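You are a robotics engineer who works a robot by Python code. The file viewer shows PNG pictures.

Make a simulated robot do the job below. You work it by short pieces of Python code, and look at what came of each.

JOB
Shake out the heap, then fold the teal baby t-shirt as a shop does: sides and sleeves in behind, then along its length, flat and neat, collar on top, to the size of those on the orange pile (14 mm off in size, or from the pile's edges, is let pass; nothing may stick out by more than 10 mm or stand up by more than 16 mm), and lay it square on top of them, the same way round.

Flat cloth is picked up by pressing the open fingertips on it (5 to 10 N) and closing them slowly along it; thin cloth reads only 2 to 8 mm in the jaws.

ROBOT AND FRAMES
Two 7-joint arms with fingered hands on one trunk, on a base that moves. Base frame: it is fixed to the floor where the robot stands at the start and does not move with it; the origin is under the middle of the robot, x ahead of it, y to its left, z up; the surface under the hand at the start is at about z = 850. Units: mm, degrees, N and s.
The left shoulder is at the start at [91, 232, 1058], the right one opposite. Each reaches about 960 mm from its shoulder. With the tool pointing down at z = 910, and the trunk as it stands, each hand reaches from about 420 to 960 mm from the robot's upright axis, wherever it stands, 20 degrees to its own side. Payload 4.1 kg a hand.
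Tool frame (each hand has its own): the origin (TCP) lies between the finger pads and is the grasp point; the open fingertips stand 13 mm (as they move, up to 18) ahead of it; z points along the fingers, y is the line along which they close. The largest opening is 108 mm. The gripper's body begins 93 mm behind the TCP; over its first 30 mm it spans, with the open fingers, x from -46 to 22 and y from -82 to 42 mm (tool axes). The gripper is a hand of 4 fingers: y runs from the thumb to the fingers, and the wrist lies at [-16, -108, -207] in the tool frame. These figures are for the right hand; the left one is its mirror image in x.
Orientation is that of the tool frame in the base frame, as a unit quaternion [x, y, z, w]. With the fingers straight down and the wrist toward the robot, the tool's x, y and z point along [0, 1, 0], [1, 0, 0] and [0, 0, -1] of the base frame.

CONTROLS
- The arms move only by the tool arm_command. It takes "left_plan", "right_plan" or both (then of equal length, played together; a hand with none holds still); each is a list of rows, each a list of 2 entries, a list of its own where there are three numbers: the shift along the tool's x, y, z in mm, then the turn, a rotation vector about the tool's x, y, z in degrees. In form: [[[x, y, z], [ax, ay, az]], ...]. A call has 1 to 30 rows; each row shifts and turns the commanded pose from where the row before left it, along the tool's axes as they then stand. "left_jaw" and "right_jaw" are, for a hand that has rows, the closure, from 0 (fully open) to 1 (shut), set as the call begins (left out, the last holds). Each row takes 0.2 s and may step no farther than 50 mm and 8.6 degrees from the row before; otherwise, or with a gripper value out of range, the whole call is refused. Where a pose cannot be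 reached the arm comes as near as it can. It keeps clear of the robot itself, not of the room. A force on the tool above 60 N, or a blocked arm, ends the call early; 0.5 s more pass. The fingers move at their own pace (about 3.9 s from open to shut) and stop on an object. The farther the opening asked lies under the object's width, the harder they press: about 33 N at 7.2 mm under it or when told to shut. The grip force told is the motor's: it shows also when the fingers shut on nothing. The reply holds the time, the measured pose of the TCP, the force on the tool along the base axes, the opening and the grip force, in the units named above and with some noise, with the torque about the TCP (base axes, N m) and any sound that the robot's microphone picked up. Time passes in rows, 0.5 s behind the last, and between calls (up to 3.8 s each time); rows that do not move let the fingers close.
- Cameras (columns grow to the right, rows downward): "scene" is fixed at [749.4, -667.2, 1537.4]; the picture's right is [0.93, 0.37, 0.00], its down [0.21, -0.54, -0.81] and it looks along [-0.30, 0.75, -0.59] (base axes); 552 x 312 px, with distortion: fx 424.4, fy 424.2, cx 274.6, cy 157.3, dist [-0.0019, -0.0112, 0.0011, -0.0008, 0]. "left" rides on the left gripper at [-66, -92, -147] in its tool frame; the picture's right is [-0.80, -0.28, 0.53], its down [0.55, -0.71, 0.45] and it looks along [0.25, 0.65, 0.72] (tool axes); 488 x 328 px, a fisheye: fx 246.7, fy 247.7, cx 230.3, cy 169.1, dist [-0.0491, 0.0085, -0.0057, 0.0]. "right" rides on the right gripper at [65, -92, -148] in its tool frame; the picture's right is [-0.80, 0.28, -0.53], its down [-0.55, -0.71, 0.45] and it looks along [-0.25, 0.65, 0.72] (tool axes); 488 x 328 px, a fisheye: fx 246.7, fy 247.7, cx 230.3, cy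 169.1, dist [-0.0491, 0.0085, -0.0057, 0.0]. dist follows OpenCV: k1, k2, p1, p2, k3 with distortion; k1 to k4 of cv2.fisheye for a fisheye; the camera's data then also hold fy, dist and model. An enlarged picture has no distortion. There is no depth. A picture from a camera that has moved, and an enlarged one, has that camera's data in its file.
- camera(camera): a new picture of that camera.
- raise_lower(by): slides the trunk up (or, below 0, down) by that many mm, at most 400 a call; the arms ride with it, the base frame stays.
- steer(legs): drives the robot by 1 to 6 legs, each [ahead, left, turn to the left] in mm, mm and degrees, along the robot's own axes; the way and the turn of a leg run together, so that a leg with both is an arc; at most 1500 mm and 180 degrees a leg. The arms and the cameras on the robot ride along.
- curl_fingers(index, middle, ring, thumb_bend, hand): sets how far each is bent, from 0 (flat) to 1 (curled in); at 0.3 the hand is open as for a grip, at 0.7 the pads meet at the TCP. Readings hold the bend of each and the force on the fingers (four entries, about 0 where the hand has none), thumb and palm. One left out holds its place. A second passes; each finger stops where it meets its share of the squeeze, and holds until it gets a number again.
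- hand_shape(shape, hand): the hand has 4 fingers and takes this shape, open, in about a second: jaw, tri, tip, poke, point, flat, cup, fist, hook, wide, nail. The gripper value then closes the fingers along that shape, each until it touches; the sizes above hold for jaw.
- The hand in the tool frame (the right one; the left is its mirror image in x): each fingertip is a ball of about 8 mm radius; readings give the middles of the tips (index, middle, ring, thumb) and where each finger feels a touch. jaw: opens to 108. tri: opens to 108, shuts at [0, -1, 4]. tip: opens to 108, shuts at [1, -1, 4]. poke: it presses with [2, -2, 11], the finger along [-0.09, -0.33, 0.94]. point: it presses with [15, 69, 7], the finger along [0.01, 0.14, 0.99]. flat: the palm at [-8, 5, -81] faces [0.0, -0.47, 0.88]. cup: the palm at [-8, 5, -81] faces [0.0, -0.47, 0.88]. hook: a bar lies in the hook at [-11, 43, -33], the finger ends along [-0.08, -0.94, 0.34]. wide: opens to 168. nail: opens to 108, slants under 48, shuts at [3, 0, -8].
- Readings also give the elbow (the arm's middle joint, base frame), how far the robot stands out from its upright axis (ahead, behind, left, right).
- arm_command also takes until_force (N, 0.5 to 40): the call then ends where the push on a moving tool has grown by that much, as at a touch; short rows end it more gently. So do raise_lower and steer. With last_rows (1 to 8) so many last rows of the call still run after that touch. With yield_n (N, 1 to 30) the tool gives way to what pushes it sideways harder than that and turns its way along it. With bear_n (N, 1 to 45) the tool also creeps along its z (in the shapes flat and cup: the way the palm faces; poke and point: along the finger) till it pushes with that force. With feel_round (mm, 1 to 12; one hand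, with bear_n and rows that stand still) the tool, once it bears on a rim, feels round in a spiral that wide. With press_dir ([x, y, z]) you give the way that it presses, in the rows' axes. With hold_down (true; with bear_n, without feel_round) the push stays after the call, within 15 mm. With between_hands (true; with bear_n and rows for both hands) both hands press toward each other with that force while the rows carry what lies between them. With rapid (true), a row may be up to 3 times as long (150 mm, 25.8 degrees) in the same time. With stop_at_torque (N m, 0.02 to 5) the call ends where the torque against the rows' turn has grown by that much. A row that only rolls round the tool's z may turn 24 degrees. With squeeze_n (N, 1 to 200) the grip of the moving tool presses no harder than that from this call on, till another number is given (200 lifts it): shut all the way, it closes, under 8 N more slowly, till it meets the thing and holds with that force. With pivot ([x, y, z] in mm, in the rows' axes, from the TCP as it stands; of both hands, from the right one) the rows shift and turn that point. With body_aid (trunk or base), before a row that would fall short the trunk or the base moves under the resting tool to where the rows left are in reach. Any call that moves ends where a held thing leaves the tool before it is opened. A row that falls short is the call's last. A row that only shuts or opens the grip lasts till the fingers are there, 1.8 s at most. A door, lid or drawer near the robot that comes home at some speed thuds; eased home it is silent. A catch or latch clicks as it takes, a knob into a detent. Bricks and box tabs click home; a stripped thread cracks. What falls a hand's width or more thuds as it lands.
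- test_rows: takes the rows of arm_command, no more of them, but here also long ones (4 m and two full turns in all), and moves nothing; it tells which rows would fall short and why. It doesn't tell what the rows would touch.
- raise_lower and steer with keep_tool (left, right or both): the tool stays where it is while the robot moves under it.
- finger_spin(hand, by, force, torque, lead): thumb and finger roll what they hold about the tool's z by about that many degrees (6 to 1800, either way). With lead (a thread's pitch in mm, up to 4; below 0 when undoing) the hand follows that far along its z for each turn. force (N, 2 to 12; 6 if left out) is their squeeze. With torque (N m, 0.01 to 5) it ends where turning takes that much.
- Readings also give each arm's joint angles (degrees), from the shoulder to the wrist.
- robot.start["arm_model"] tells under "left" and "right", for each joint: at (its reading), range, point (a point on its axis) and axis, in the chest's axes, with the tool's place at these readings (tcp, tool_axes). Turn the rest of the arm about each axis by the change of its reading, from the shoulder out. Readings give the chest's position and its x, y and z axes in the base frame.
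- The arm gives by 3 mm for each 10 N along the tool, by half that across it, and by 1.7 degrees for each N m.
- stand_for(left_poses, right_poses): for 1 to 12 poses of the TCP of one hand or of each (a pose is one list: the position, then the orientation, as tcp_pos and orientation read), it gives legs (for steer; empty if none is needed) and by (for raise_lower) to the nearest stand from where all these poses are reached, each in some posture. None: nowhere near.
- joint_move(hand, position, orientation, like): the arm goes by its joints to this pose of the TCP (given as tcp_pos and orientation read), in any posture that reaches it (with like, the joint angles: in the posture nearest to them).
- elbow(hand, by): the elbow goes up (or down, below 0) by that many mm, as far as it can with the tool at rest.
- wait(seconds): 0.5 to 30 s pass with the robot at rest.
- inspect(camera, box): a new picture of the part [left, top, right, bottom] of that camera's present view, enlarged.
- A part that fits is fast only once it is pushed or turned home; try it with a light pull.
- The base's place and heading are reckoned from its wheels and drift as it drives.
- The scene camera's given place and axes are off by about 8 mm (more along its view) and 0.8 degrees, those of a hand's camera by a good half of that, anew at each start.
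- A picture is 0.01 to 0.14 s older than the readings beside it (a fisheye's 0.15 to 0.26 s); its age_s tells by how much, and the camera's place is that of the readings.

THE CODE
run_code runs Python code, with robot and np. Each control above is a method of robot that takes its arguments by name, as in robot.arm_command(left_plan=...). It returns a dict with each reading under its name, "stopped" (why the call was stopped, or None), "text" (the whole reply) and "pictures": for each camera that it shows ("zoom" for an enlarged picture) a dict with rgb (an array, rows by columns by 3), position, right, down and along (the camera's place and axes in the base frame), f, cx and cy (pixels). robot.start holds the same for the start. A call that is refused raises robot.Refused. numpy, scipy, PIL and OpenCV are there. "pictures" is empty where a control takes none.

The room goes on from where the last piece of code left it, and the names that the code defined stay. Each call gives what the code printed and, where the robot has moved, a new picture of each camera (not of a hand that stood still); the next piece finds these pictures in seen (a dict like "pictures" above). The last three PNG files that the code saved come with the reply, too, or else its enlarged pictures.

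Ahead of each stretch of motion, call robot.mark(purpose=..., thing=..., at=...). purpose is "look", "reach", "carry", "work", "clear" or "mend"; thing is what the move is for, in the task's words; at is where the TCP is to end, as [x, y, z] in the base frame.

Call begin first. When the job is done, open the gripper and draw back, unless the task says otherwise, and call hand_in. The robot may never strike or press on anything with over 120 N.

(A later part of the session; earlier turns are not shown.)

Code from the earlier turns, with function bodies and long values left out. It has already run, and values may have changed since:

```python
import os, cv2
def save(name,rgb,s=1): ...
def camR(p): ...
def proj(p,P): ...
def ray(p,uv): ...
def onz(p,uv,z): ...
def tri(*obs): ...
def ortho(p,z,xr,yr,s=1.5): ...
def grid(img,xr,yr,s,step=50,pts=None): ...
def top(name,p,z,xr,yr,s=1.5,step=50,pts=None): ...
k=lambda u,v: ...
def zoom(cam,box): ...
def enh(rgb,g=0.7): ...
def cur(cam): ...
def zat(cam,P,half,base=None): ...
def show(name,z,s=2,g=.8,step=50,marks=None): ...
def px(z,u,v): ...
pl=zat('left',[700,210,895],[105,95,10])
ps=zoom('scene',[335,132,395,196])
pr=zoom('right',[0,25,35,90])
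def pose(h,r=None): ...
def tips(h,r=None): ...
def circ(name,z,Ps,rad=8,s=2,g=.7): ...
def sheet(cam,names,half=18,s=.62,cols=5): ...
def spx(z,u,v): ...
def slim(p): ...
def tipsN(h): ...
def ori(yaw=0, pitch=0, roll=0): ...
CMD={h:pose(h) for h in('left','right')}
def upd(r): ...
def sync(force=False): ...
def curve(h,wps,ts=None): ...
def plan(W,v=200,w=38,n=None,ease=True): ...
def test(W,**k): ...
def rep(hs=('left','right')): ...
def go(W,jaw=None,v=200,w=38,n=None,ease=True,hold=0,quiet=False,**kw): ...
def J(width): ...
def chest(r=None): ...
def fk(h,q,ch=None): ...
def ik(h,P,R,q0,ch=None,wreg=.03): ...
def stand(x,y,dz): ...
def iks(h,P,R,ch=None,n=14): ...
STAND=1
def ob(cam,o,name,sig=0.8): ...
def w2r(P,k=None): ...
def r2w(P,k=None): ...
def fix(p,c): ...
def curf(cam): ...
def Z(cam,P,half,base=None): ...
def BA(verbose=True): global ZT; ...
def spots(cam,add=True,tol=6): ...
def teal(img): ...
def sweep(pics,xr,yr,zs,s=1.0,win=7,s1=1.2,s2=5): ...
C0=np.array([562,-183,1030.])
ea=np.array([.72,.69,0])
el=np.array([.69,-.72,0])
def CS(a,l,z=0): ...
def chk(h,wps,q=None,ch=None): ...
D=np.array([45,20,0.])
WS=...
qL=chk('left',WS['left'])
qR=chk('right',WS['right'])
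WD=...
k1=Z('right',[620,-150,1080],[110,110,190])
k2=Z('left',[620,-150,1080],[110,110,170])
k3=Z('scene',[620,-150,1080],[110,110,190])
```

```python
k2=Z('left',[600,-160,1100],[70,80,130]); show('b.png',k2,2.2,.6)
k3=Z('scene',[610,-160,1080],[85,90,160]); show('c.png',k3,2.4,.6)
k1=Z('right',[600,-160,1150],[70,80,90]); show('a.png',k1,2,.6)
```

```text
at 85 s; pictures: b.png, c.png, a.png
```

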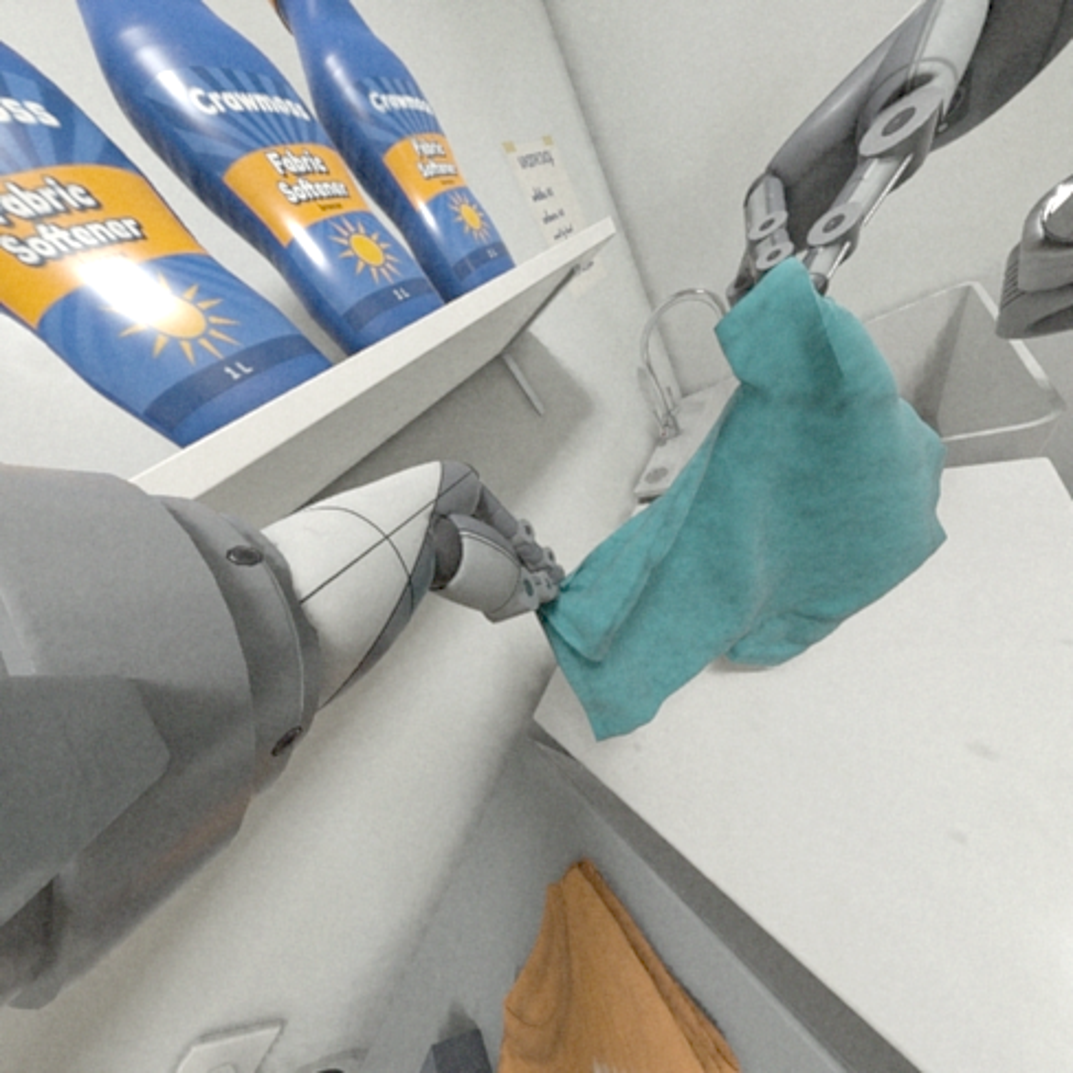

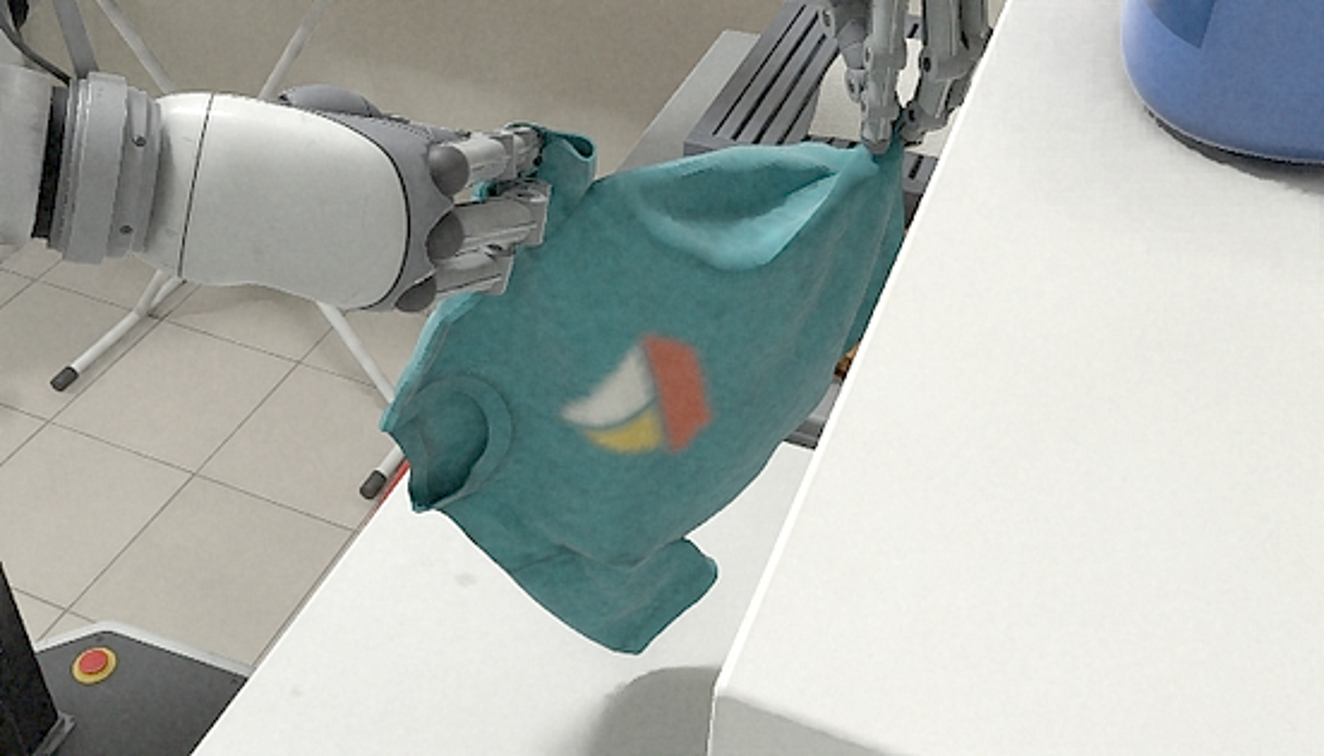

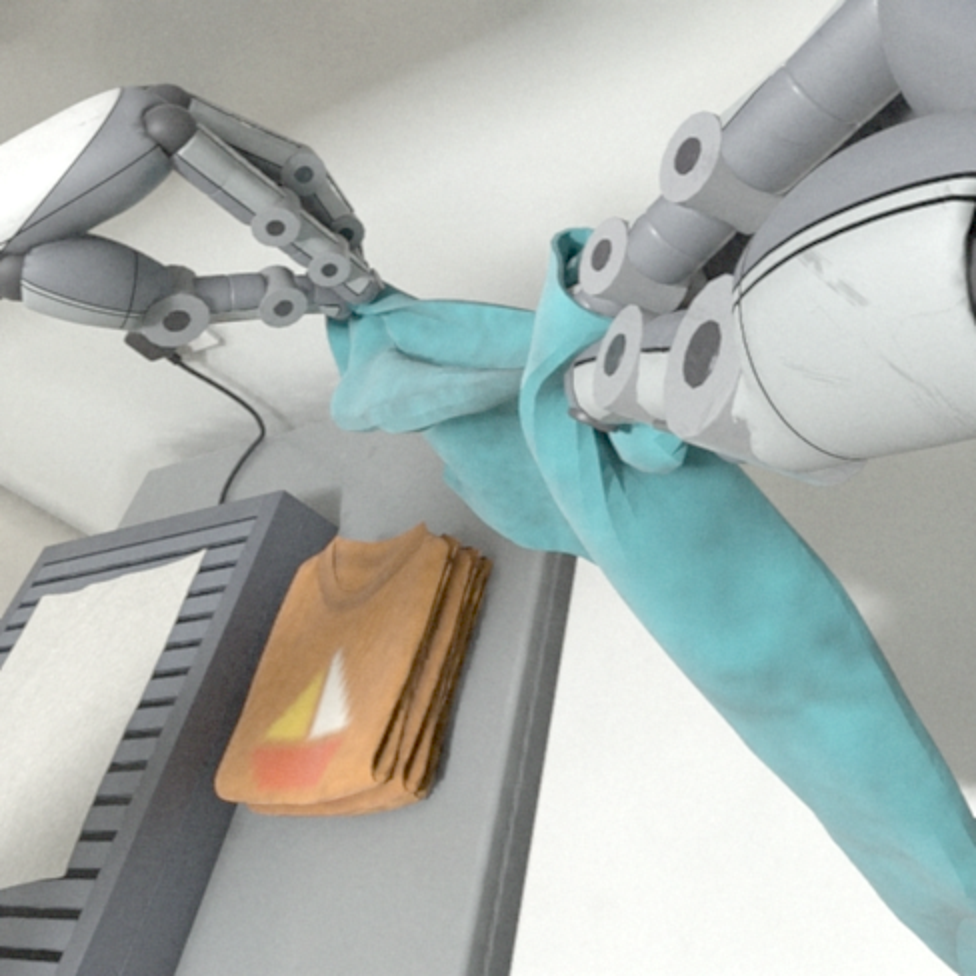

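```python
pl_,pr_=pose('left')[0],pose('right')[0]
for n,o in dict(pit=(px(k2,740,383),px(k3,594,182)),colA=(px(k2,943,447),px(k3,382,428)),colB=(px(k2,945,540),px(k3,416,511)),cuffu=(px(k2,716,330),px(k3,592,145)),B=(px(k2,598,740),px(k3,845,355)),cuffBtop=(px(k2,765,668),px(k3,640,652))).items():
    P,e=tri(*o); print(n,P,e,'dL',round(np.linalg.norm(P-pl_)),'dR',round(np.linalg.norm(P-pr_)))
print(np.linalg.norm(pl_-pr_))
```

```text
pit [ 582.2 -200.5 1221.1] [1.2, 1.2] dL 179 dR 51
colA [ 495.9 -259.1 1097.4] [1.0, 1.0] dL 295 dR 159
colB [ 494.7 -238.5 1020.7] [3.8, 3.8] dL 317 dR 231
cuffu [ 589.1 -219.4 1251.7] [0.2, 0.2] dL 198 dR 40
B [ 6.979e+02 -5.000e-01  1.009e+03] [20.4, 20.4] dL 195 dR 363
cuffBtop [ 609.1 -165.2  863.9] [6.2, 6.2] dL 356 dR 390
228.87208217692262
at 85 s; pictures: none, as the robot has not moved
```

```python
robot.mark(purpose='work',thing='teal t-shirt: shake it out',at=[548,-250,1245])
pl0=np.array([690,-52,1193.]); pr0=np.array([548,-248,1247.]); print(np.linalg.norm(pl0-pr0))
def rows_from(h,Ps,Rs=None):
    p,R=CMD[h]; rows=[]
    for i,P in enumerate(Ps):
        Rn=R if Rs is None else Rs[i]
        rows.append([R.inv().apply(np.array(P)-p).round(3).tolist(),np.degrees((R.inv()*Rn).as_rotvec()).round(4).tolist()]); p,R=np.array(P,float),Rn
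    return rows,(p,R)
nn=np.array([.8,-.6,0]); up=nn*16+[0,0,32]; dn=-nn*4+[0,0,-8]
off=[0*up,0*up,up,dn,up,dn,up,0*up,0*up,0*up,0*up]
rl,el_=rows_from('left',[(CMD['left'][0]+pl0)/2]+[pl0+o for o in off]); rr,er_=rows_from('right',[(CMD['right'][0]+pr0)/2]+[pr0+o for o in off])
print(robot.test_rows(left_plan=rl,right_plan=rr)['text'][:200])
r=upd(robot.arm_command(left_plan=rl,right_plan=rr)); CMD['left'],CMD['right']=el_,er_; print(r['stopped']); rep()
k2=Z('left',[600,-160,1130],[40,60,90]); show('b.png',k2,2,.6)
k3=Z('scene',[610,-160,1080],[85,90,160]); show('c.png',k3,2.4,.6)
k1=Z('right',[600,-160,1150],[70,80,90]); show('a.png',k1,1.6,.6)
```

```text
247.98387044322055
every row is in reach
left fingertips at the last pose, as now bent (base frame): [[686.0, -62.0, 1190.0], [701.0, -49.0, 1189.0], [710.0, -33.0, 1193.0], [686.0, -50.0, 1189.0]]
right fingertips at t
None
left [ 689.5  -51.7 1192.9] F [0.5, 0.8, -1.5] w 0.0 g 32.8 ff [0.0, 0.0, 0.0, 0.0, 0.0, 0.0] elb [338.0, 327.0, 1305.0] q [93, 65, -73, 105, 89, -38, 20]
right [ 547.  -247.  1246.2] F [-1.1, -6.3, -0.8] w 0.0 g 33.4 ff [0.0, 0.1, 0.1, 0.1, 0.0, 0.1] elb [342.0, -599.0, 1039.0] q [49, 42, -12, 140, 49, -85, 112]
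at 89 s; pictures: scene, right, left, b.png, c.png, a.png
```

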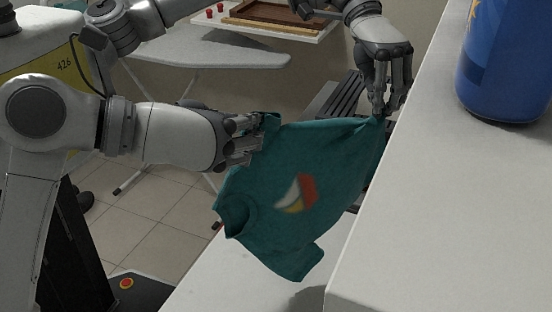

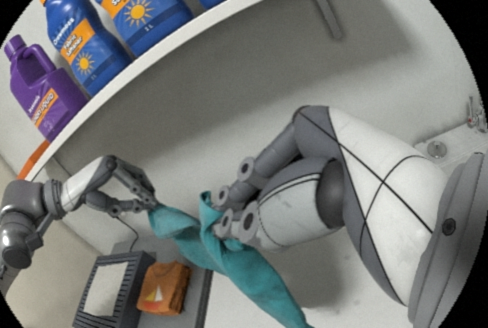

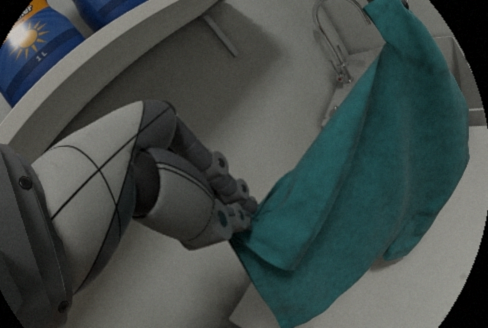

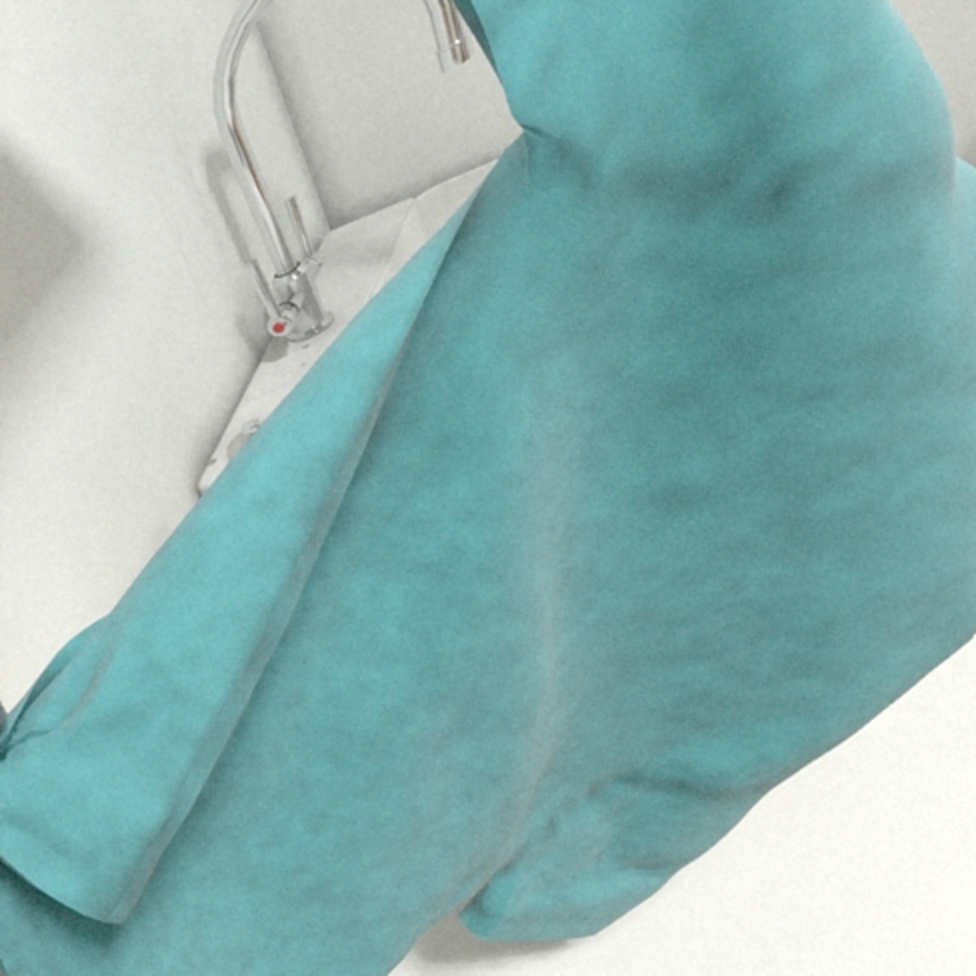

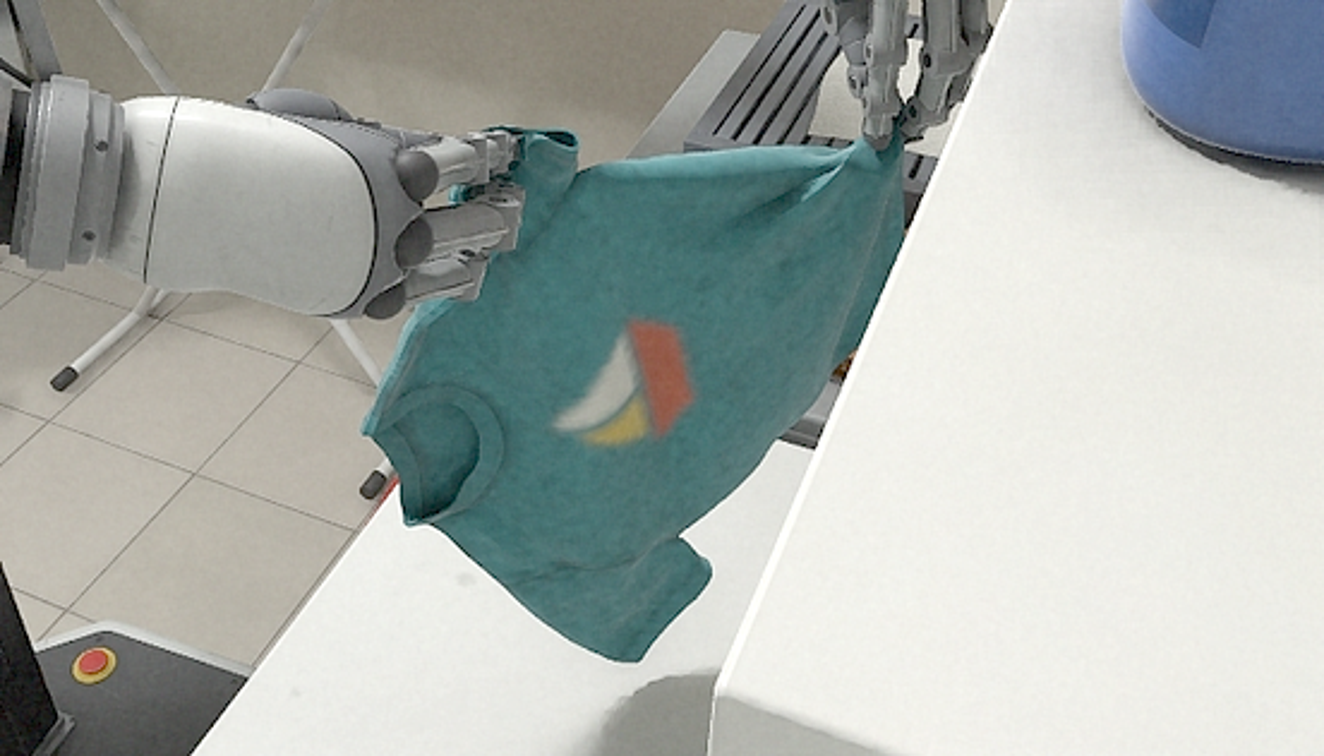

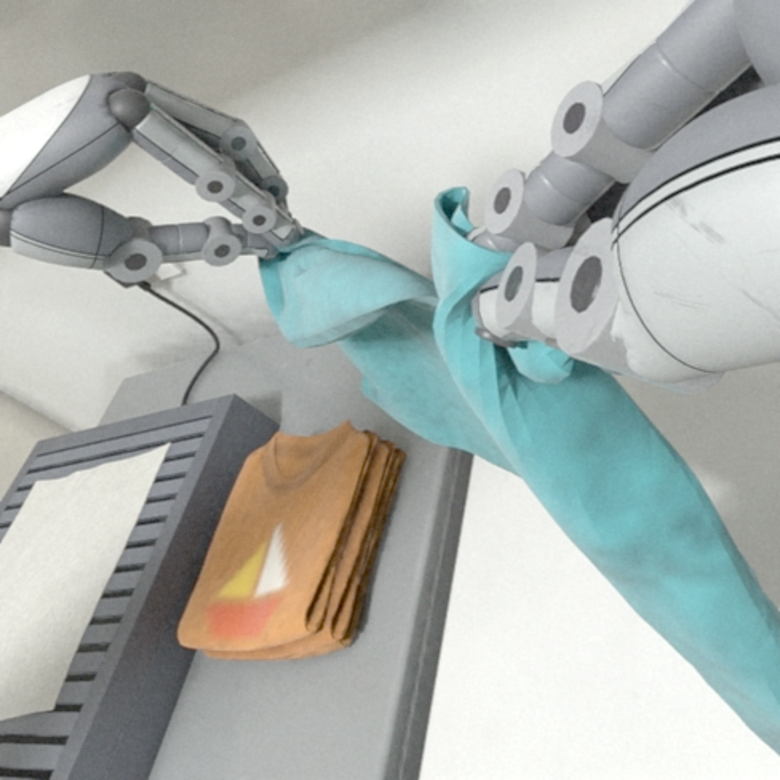

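```python
pl_,pr_=pose('left')[0],pose('right')[0]
m1=Z('left',[690,-50,1100],[25,35,90]); show('a.png',m1,2,.6)
m2=Z('left',[540,-230,1020],[50,50,130]); show('b.png',m2,2,.6)
m3=Z('right',[650,-100,1070],[50,60,110]); show('c.png',m3,2,.6)
print(tri(px(k2,120,922),px(k1,302,346)),tri(px(k2,527,133),px(k3,577,173)))
```

```text
(array([ 659.6,  -37.2, 1136. ]), [0.2, 0.2]) (array([ 574.2, -200.5, 1224.1]), [1.3, 1.3])
at 95 s; pictures: a.png, b.png, c.png
```

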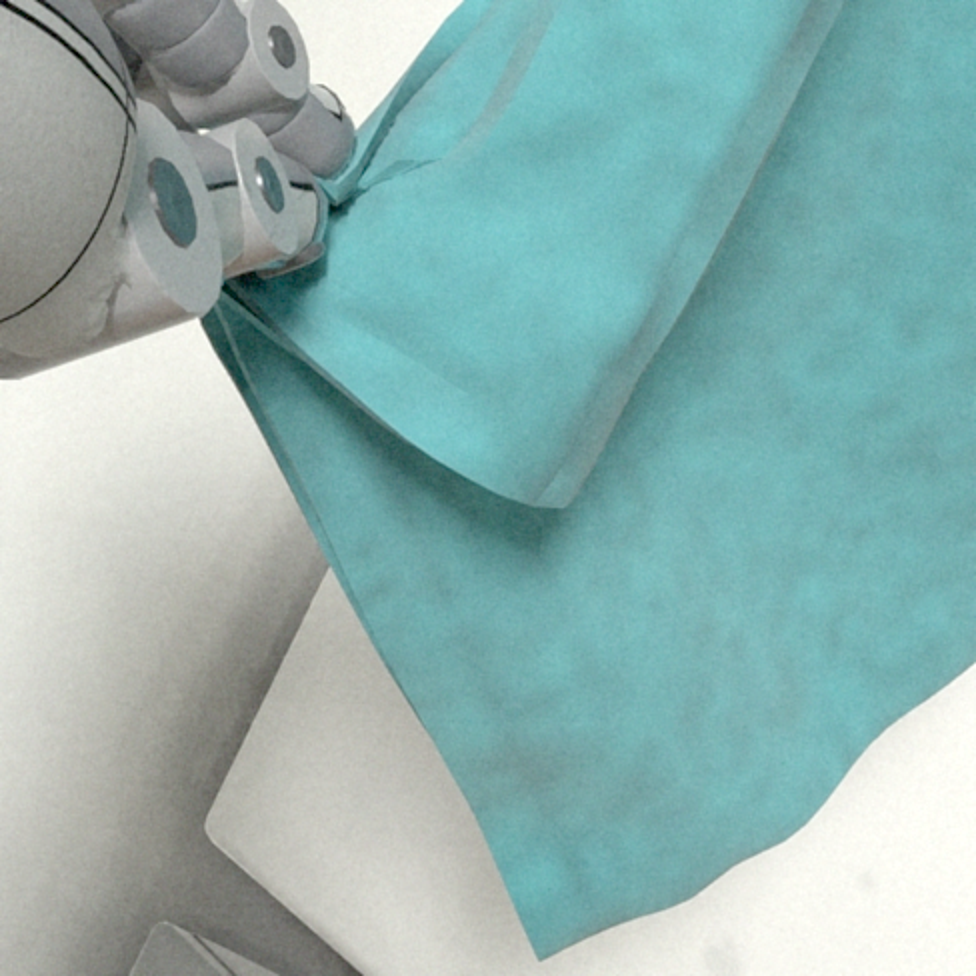

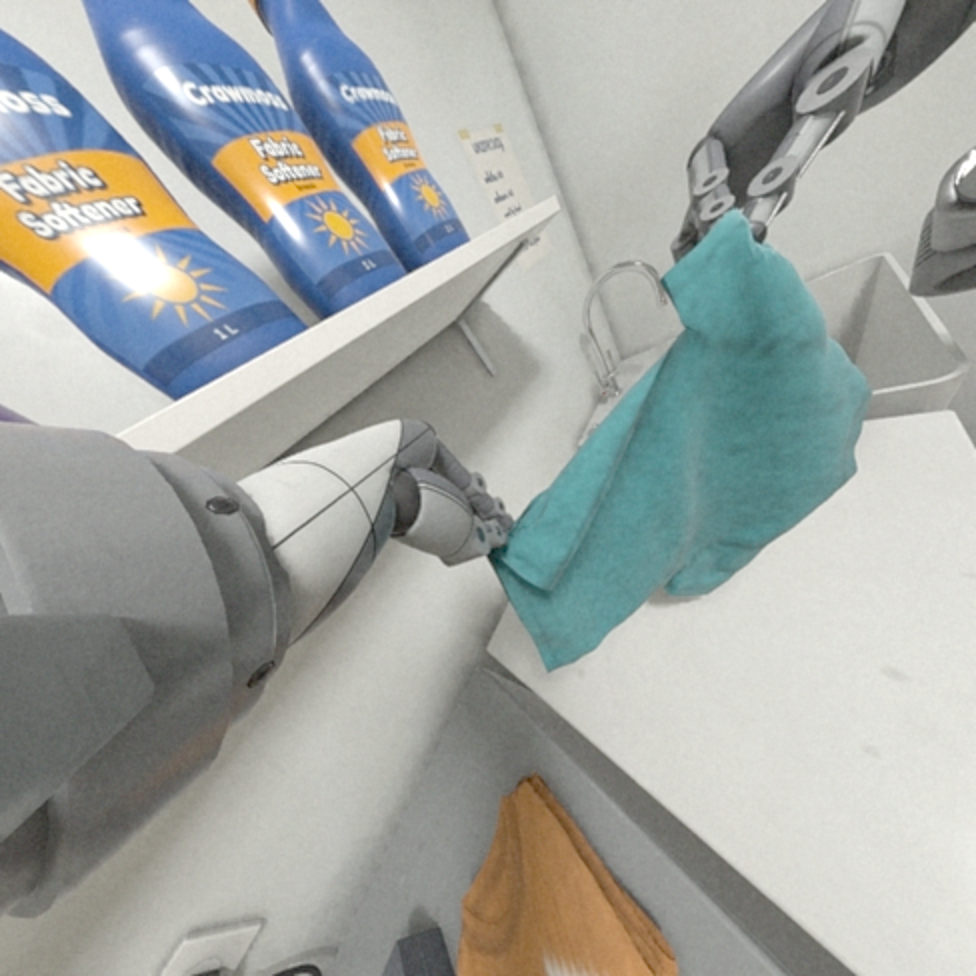

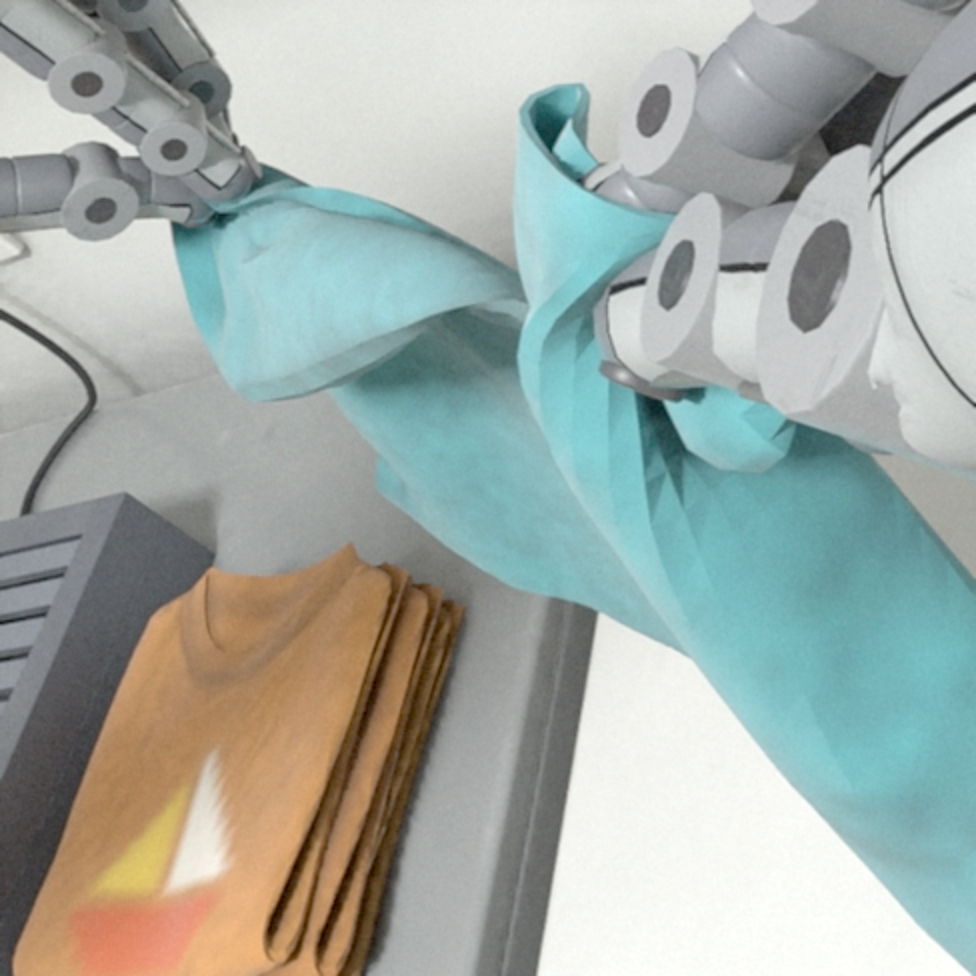

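```python
K={}
for n,o in dict(Acorner=(px(m1,555,508),px(m3,250,400)),B=(px(m1,540,960),px(m3,380,495)),pit=(px(k2,527,133),px(k3,577,173)),colA=(px(m2,869,390),px(k3,363,432)),colB=(px(m2,857,473),px(k3,406,524)),cuffBtop=(px(m2,700,595),px(k3,637,661)),cuffBbot=(px(m2,668,585),px(k3,711,570))).items():
    P,e=tri(*o); K[n]=P; ax=(pl_-pr_)*[1,1,0]; ax/=np.linalg.norm(ax); nv=np.cross(ax,[0,0,1]); d=P-pl_
    print(n,P,e,'along',round(d@ax),'normal',round(d@nv),'dz',round(d[2]),'dL',round(np.linalg.norm(d)))
print('R',round((pr_-pl_)@ax),round((pr_-pl_)[2]))
print('colA-colB',np.linalg.norm(K['colA']-K['colB']),'B-colB',np.linalg.norm(K['B']-K['colB']),'A-pit',np.linalg.norm(K['Acorner']-K['pit']))
```

```text
Acorner [ 658.7  -36.2 1137.7] [0.6, 0.6] along -6 normal -34 dz -55 dL 65
B [ 699.4   13.8 1033.5] [0.3, 0.3] along 59 normal -31 dz -159 dL 173
pit [ 574.2 -200.5 1224.1] [1.3, 1.3] along -188 normal -5 dz 31 dL 191
colA [ 489.2 -265.1 1097.7] [0.7, 0.7] along -290 normal -36 dz -95 dL 308
colB [ 493.9 -249.  1021.2] [4.0, 4.0] along -275 normal -42 dz -172 dL 327
cuffBtop [ 607.7 -174.6  866. ] [3.8, 3.8] along -147 normal 6 dz -327 dL 359
cuffBbot [ 636.4 -149.   932.5] [2.5, 2.5] along -110 normal 14 dz -260 dL 283
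R -242 53
colA-colB 78.316984109451 B-colB 333.8343601248979 A-pit 203.96004510687868
at 95 s; pictures: none, as the robot has not moved
```

```python
aa=np.radians(10); av=np.array([np.cos(aa),np.sin(aa),0]); dv=np.array([np.sin(aa),-np.cos(aa),0]); ez=np.array([0,0,1.])
Lf=np.array([768,-262,869.]); L0=Lf-345*dv; L0[2]=1200
def RofL(Lp,th=0): return Lp-241*av+53*(np.cos(np.radians(th))*ez+np.sin(np.radians(th))*dv)
Lm=(CMD['left'][0]+L0)/2+[0,0,6]; am=np.radians(32); Rm_=Lm-241*np.array([np.cos(am),np.sin(am),0])+53*ez
W1={'left':[(Lm,ori(-62,20)),(L0,ori(-75,20))],'right':[(Rm_,ori(-20,0,63)),(RofL(L0),ori(-28,0,60))]}
Ls=[L0+dv*h_+ez*(z_-1200) for h_,z_ in[(45,1150),(150,1050),(255,950),(325,886),(345,869)]]
W2={'left':[(p,ori(y,t)) for p,y,t in zip(Ls,[-75,-72,-66,-60,-58],[20,16,12,8,6])],
    'right':[(RofL(p,th),ori(y,0,rl_)) for p,th,y,rl_ in zip(Ls,[0,5,15,35,55],[-30,-35,-40,-45,-45],[60,58,55,52,50])]}
for h in W1: chk(h,W1[h]+W2[h])
test(W1,v=150,w=25); test({h:W1[h]+W2[h] for h in W1},v=150,w=25)
```

```text
left [ 699   13 1202] [ 83  63 -52  89 114 -55 -18] e 0.0 mg 50 elb [ 346.  334. 1259.]
   left [ 708   78 1200] [ 79  57 -40  70 122 -77 -42] e 0.0 mg 38 elb [ 365.  315. 1236.]
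   left [ 716   33 1150] [ 74  53 -39  74 116 -72 -39] e 0.0 mg 43 elb [ 376.  303. 1199.]
   left [ 734  -70 1050] [ 72  43 -46  78 103 -61 -31] e 0.0 mg 54 elb [ 404.  251. 1153.]
   left [ 752 -173  950] [ 71  29 -56  71  87 -51 -19] e 0.0 mg 52 elb [ 426.  168. 1112.]
   left [ 765 -242  886] [ 73  17 -62  58  79 -46 -12] e 0.0 mg 40 elb [ 431.   84. 1095.]
   left [ 768 -262  869] [ 75  12 -63  51  78 -45 -11] e 0.0 mg 35 elb [ 430.   49. 1096.]
   right [ 495 -115 1256] [  69   33  -38  144   33 -102  137] e 0.2 mg 0 elb [ 420. -502. 1115.]
   right [ 471   36 1253] [  92   19  -60  129   32 -111  160] e 0.2 mg 4 elb [ 447. -358. 1227.]
   right [ 479   -8 1203] [  84   23  -64  136   25 -112  160] e 0.2 mg 3 elb [ 447. -397. 1179.]
   right [ 498 -116 1103] [  52   21  -56  141   -1 -114  133] e 0.2 mg 1 elb [ 372. -450.  976.]
   right [ 517 -229 1001] [ 23  22 -42 141 -13 -96 111] e 0.1 mg 3 elb [ 220. -500.  858.]
   right [ 532 -314  929] [  9  25 -32 136 -13 -82 106] e 0.0 mg 8 elb [ 132. -533.  837.]
   right [ 538 -347  899] [  5  26 -28 133 -10 -76 103] e 0.0 mg 11 elb [ 106. -545.  837.]
11 rows: every row is in reach
left fingertips at the last pose, as now bent (base frame): [[700.0, 71.0, 1196.0], [719.0, 75.0, 1195.0], [734.0, 85.0, 1200.0], [705.0, 81.0, 1195.0]]
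right fingertips at the last pose, as now bent (base frame): [[476.0, 42.0, 1258.0], [472.0, 35.0, 1241.0], [462.0, 24.0, 1228.0], [467.0, 42.0, 1252.0]]
29 rows: every row is in reach
left fingertips at the last pose, as now bent (base frame): [[762.0, -271.0, 864.0], [779.0, -260.0, 863.0], [791.0, -247.0, 869.0], [764.0, -259.0, 866.0]]
right fingertips at the last pose, as now bent (base frame): [[549.0, -341.0, 903.0], [541.0, -350.0, 888.0], [526.0, -358.0, 878.0], [539.0, -340.0, 897.0]]
at 97 s; pictures: scene
```

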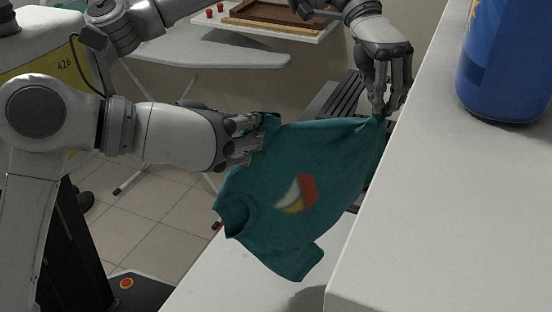

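```python
W1={'left':[(Lm,ori(-58,22)),(L0,ori(-66,25))],'right':[(Rm_+[8,0,0],ori(-8,0,63)),(RofL(L0),ori(-12,0,62))]}
W2={'left':[(p,ori(y,t)) for p,y,t in zip(Ls,[-68,-70,-66,-60,-58],[24,18,12,8,6])],
    'right':[(RofL(p,th),ori(y,0,rl_)) for p,th,y,rl_ in zip(Ls,[0,5,15,35,50],[-14,-24,-35,-43,-45],[62,60,56,52,50])]}
test({h:W1[h]+W2[h] for h in W1},v=150,w=25)
robot.mark(purpose='carry',thing='teal t-shirt: lay it face down',at=Lf.tolist())
r=go(W1,v=120,w=25,hold=2)
k3=Z('scene',[570,40,1030],[130,70,190]); show('c.png',k3,2.2,.6)
```

```text
29 rows: every row is in reach
left fingertips at the last pose, as now bent (base frame): [[762.0, -270.0, 864.0], [779.0, -260.0, 863.0], [791.0, -247.0, 869.0], [764.0, -258.0, 866.0]]
right fingertips at the last pose, as now bent (base frame): [[548.0, -339.0, 907.0], [540.0, -347.0, 891.0], [526.0, -356.0, 881.0], [538.0, -338.0, 901.0]]
t 101.6 err {'left': 1.8, 'right': 2.6}
left [ 707.7   79.4 1199.5] F [-0.1, 1.2, -1.2] w 0.0 g 33.1 ff [0.1, 0.0, 0.1, 0.1, 0.1, 0.0] elb [326.0, 353.0, 1257.0] q [80, 67, -51, 80, 128, -59, -37]
right [ 468.6   36.  1251.6] F [-1.8, -5.7, -0.4] w 0.0 g 33.3 ff [0.0, 0.0, 0.0, 0.0, 0.0, 0.1] elb [435.0, -359.0, 1112.0] q [75, 13, -46, 131, 25, -102, 134]
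["left joints allow a turn about the tool's z of: [60.0, -200.0]", "right joints allow a turn about the tool's z of: [40.0, -360.0]"]
at 102 s; pictures: scene, right, left, c.png
```

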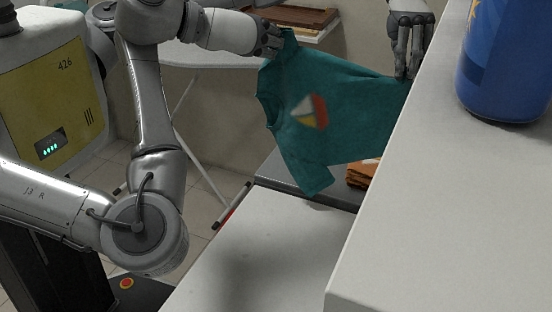

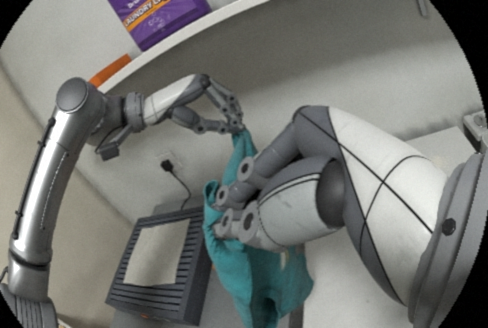

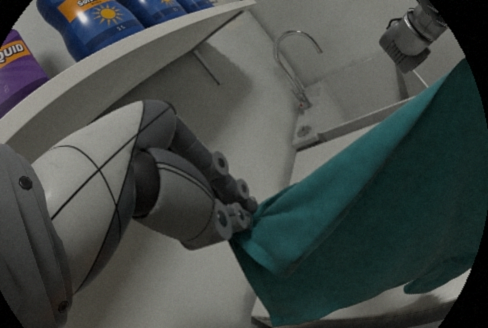

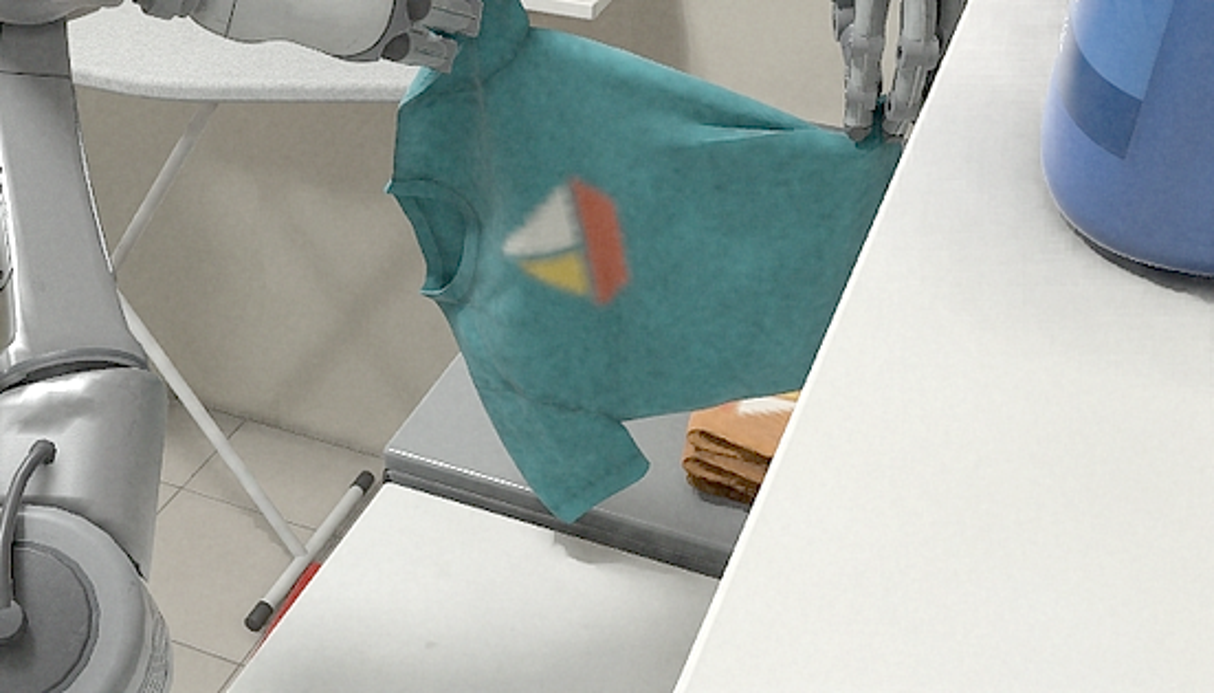

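```python
r=go(W2,v=140,w=25,hold=1)
def mosaic(cam,z,xr,yr,s=2,tile=130,base=None):
    base=base or curf(cam); out=ortho(base,z,xr,yr,s); H,Wd=base['rgb'].shape[:2]; zs=[]
    nx=int(np.ceil((xr[1]-xr[0])/tile)); ny=int(np.ceil((yr[1]-yr[0])/tile)); h,w=out.shape[:2]
    for i in range(nx):
        for j in range(ny):
            i0,i1=int(i*h/nx),int((i+1)*h/nx); j0,j1=int(j*w/ny),int((j+1)*w/ny)
            C=np.array([[xr[1]-a/s,yr[1]-b/s,z] for a in(i0,i1) for b in(j0,j1)]); uv=proj(base,C)
            b=[max(0,uv[:,0].min()-2),max(0,uv[:,1].min()-2),min(Wd,uv[:,0].max()+2),min(H,uv[:,1].max()+2)]
            if b[2]-b[0]<6 or b[3]-b[1]<6 or uv.max()>5e3: continue
            try: zz=fix(zoom(cam,b),cam)
            except Exception as e: continue
            o=ortho(zz,z,xr,yr,s)[i0:i1,j0:j1]; m=o.sum(2)>0; m=cv2.erode(m.astype(np.uint8),np.ones((5,5),np.uint8),borderValue=1)>0; out[i0:i1,j0:j1][m]=o[m]; zs.append(zz)
    return out
def view(name,cam,z,xr,yr,s=2,step=20,tile=130,pts=None,g=.7):
    o=mosaic(cam,z,xr,yr,s,tile); save(name,grid(enh(o,g),xr,yr,s,step,pts)); return o
XR,YR=(400,860),(-420,60)
view('a.png','left',855,XR,YR,2,50,160); view('b.png','right',855,XR,YR,2,50,160); view('c.png','scene',855,XR,YR,2,50,160)
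```

```text
t 109.0 err {'left': 1.6, 'right': 0.8}
left [ 768.2 -263.2  870. ] F [0.0, 2.0, 0.3] w 0.0 g 33.0 ff [0.0, 0.0, 0.0, 0.0, 0.0, 0.0] elb [439.0, 56.0, 1145.0] q [83, 16, -83, 54, 95, -34, -8]
right [ 538.  -343.6  902.4] F [-2.3, -3.0, -1.0] w 0.0 g 33.5 ff [0.0, 0.0, 0.1, 0.0, 0.1, 0.0] elb [140.0, -626.0, 894.0] q [11, 42, -40, 134, -10, -76, 122]
["left joints allow a turn about the tool's z of: [0.0, 0.0]", "right joints allow a turn about the tool's z of: [60.0, -350.0]"]
at 109 s; pictures: scene, right, left, a.png, b.png, c.png
```

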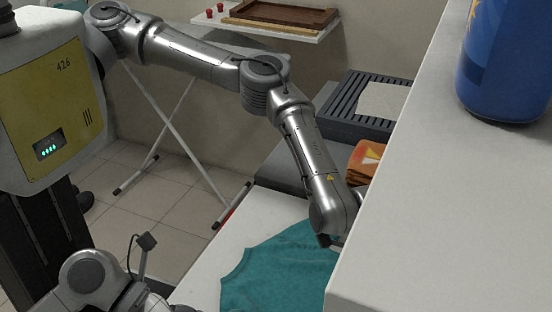

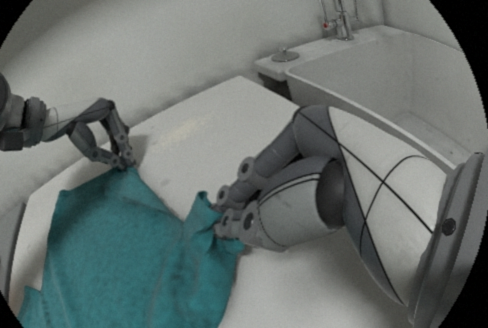

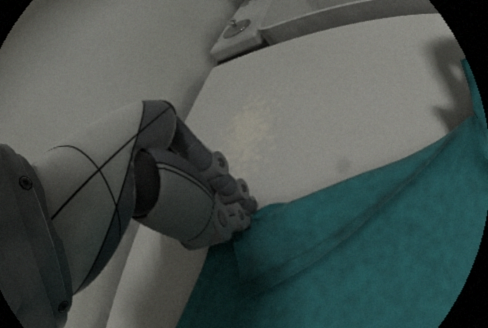

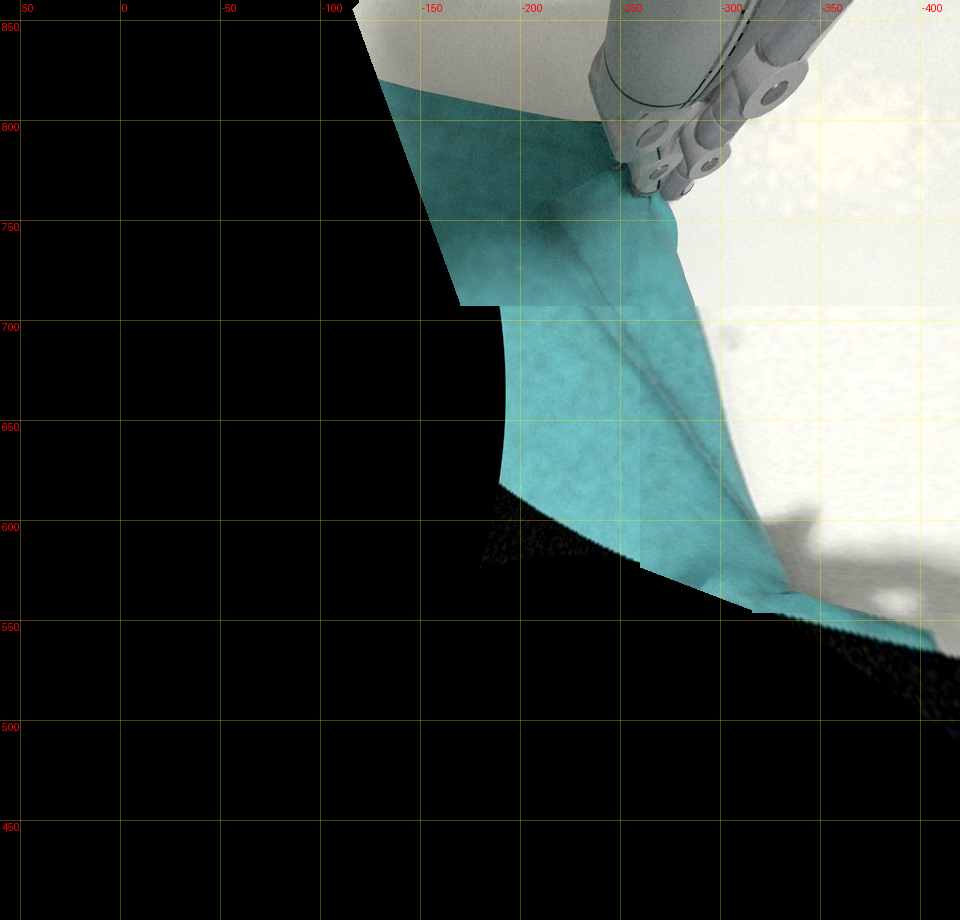

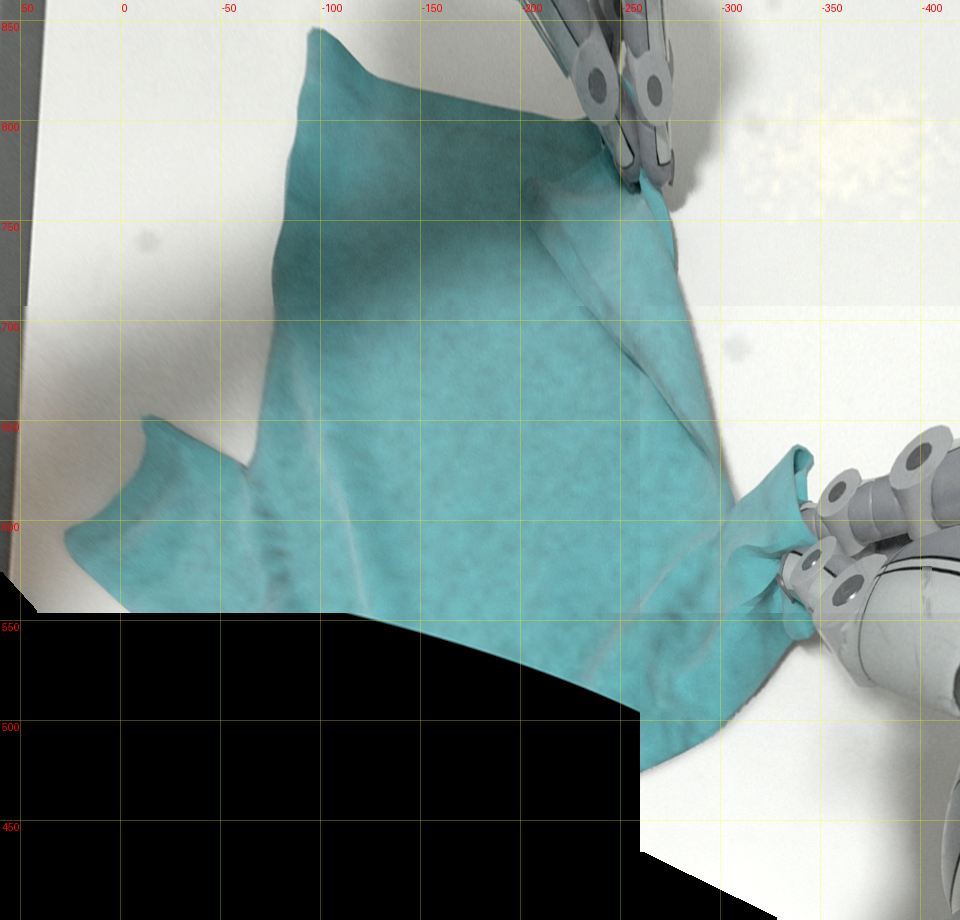

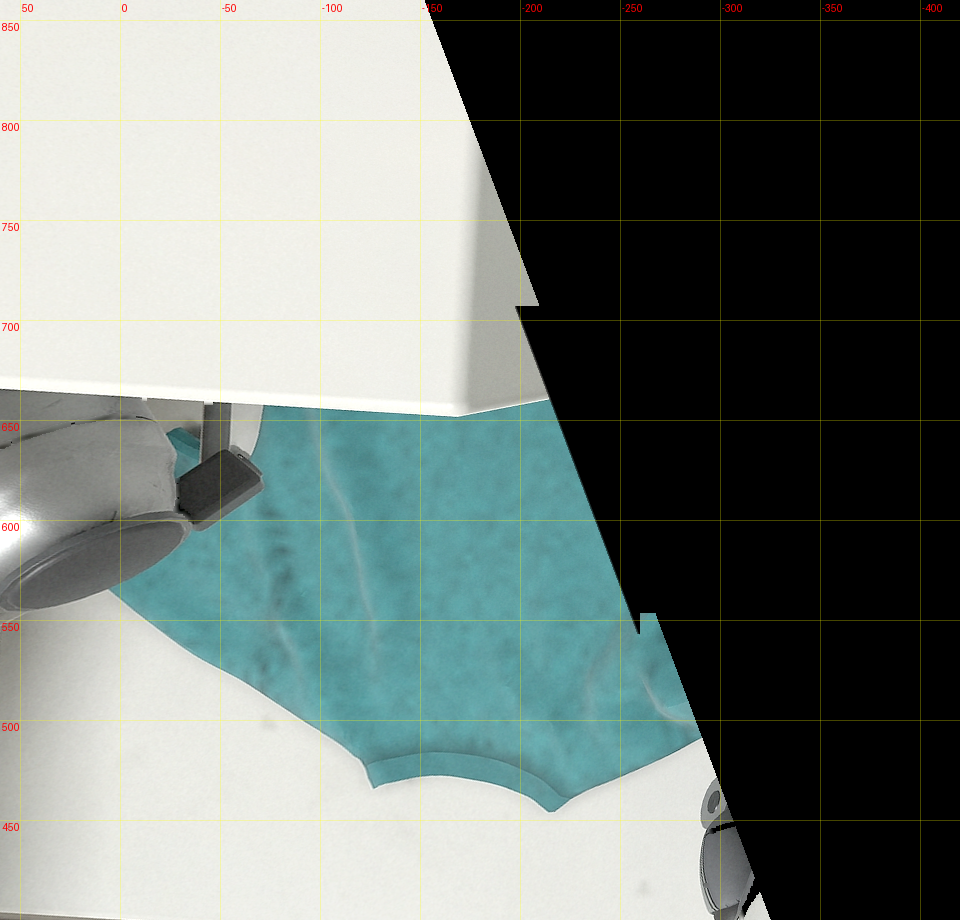

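```python
S0=STAND; STAND=0; plf,psf,prf=fix(pl,'left'),fix(ps,'scene'),fix(pr,'right'); STAND=S0
print('near right',tri(px(plf,780,580),px(psf,412,412),px(prf,32,895)))
print('far right',tri(px(plf,552,125),px(prf,484,862)),'bottom far right',tri(px(plf,578,125),px(prf,537,943)))
print('near left',tri(px(plf,315,778),px(psf,570,82)),'far left',tri(px(plf,155,315),px(prf,180,650)))
print('second near right',tri(px(plf,822,575),px(psf,392,510),px(prf,100,955)))
print('sail tip',tri(px(plf,430,395),px(prf,150,768)))
top('a.png',plf,900,(590,820),(100,310),4,step=20)
```

```text
near right (array([615.5, 144.4, 905.9]), [0.9, 1.4, 1.7])
far right (array([756.2, 127.4, 906.4]), [2.4, 2.4]) bottom far right (array([767.1, 121.5, 862.1]), [4.3, 4.3])
near left (array([621.4, 279.1, 908.1]), [1.3, 1.3]) far left (array([766.9, 272.4, 908.8]), [1.0, 1.0])
second near right (array([615.4, 135.7, 884.9]), [0.1, 1.9, 1.9])
sail tip (array([696.6, 200.6, 909.4]), [0.4, 0.4])
at 109 s; pictures: a.png
```

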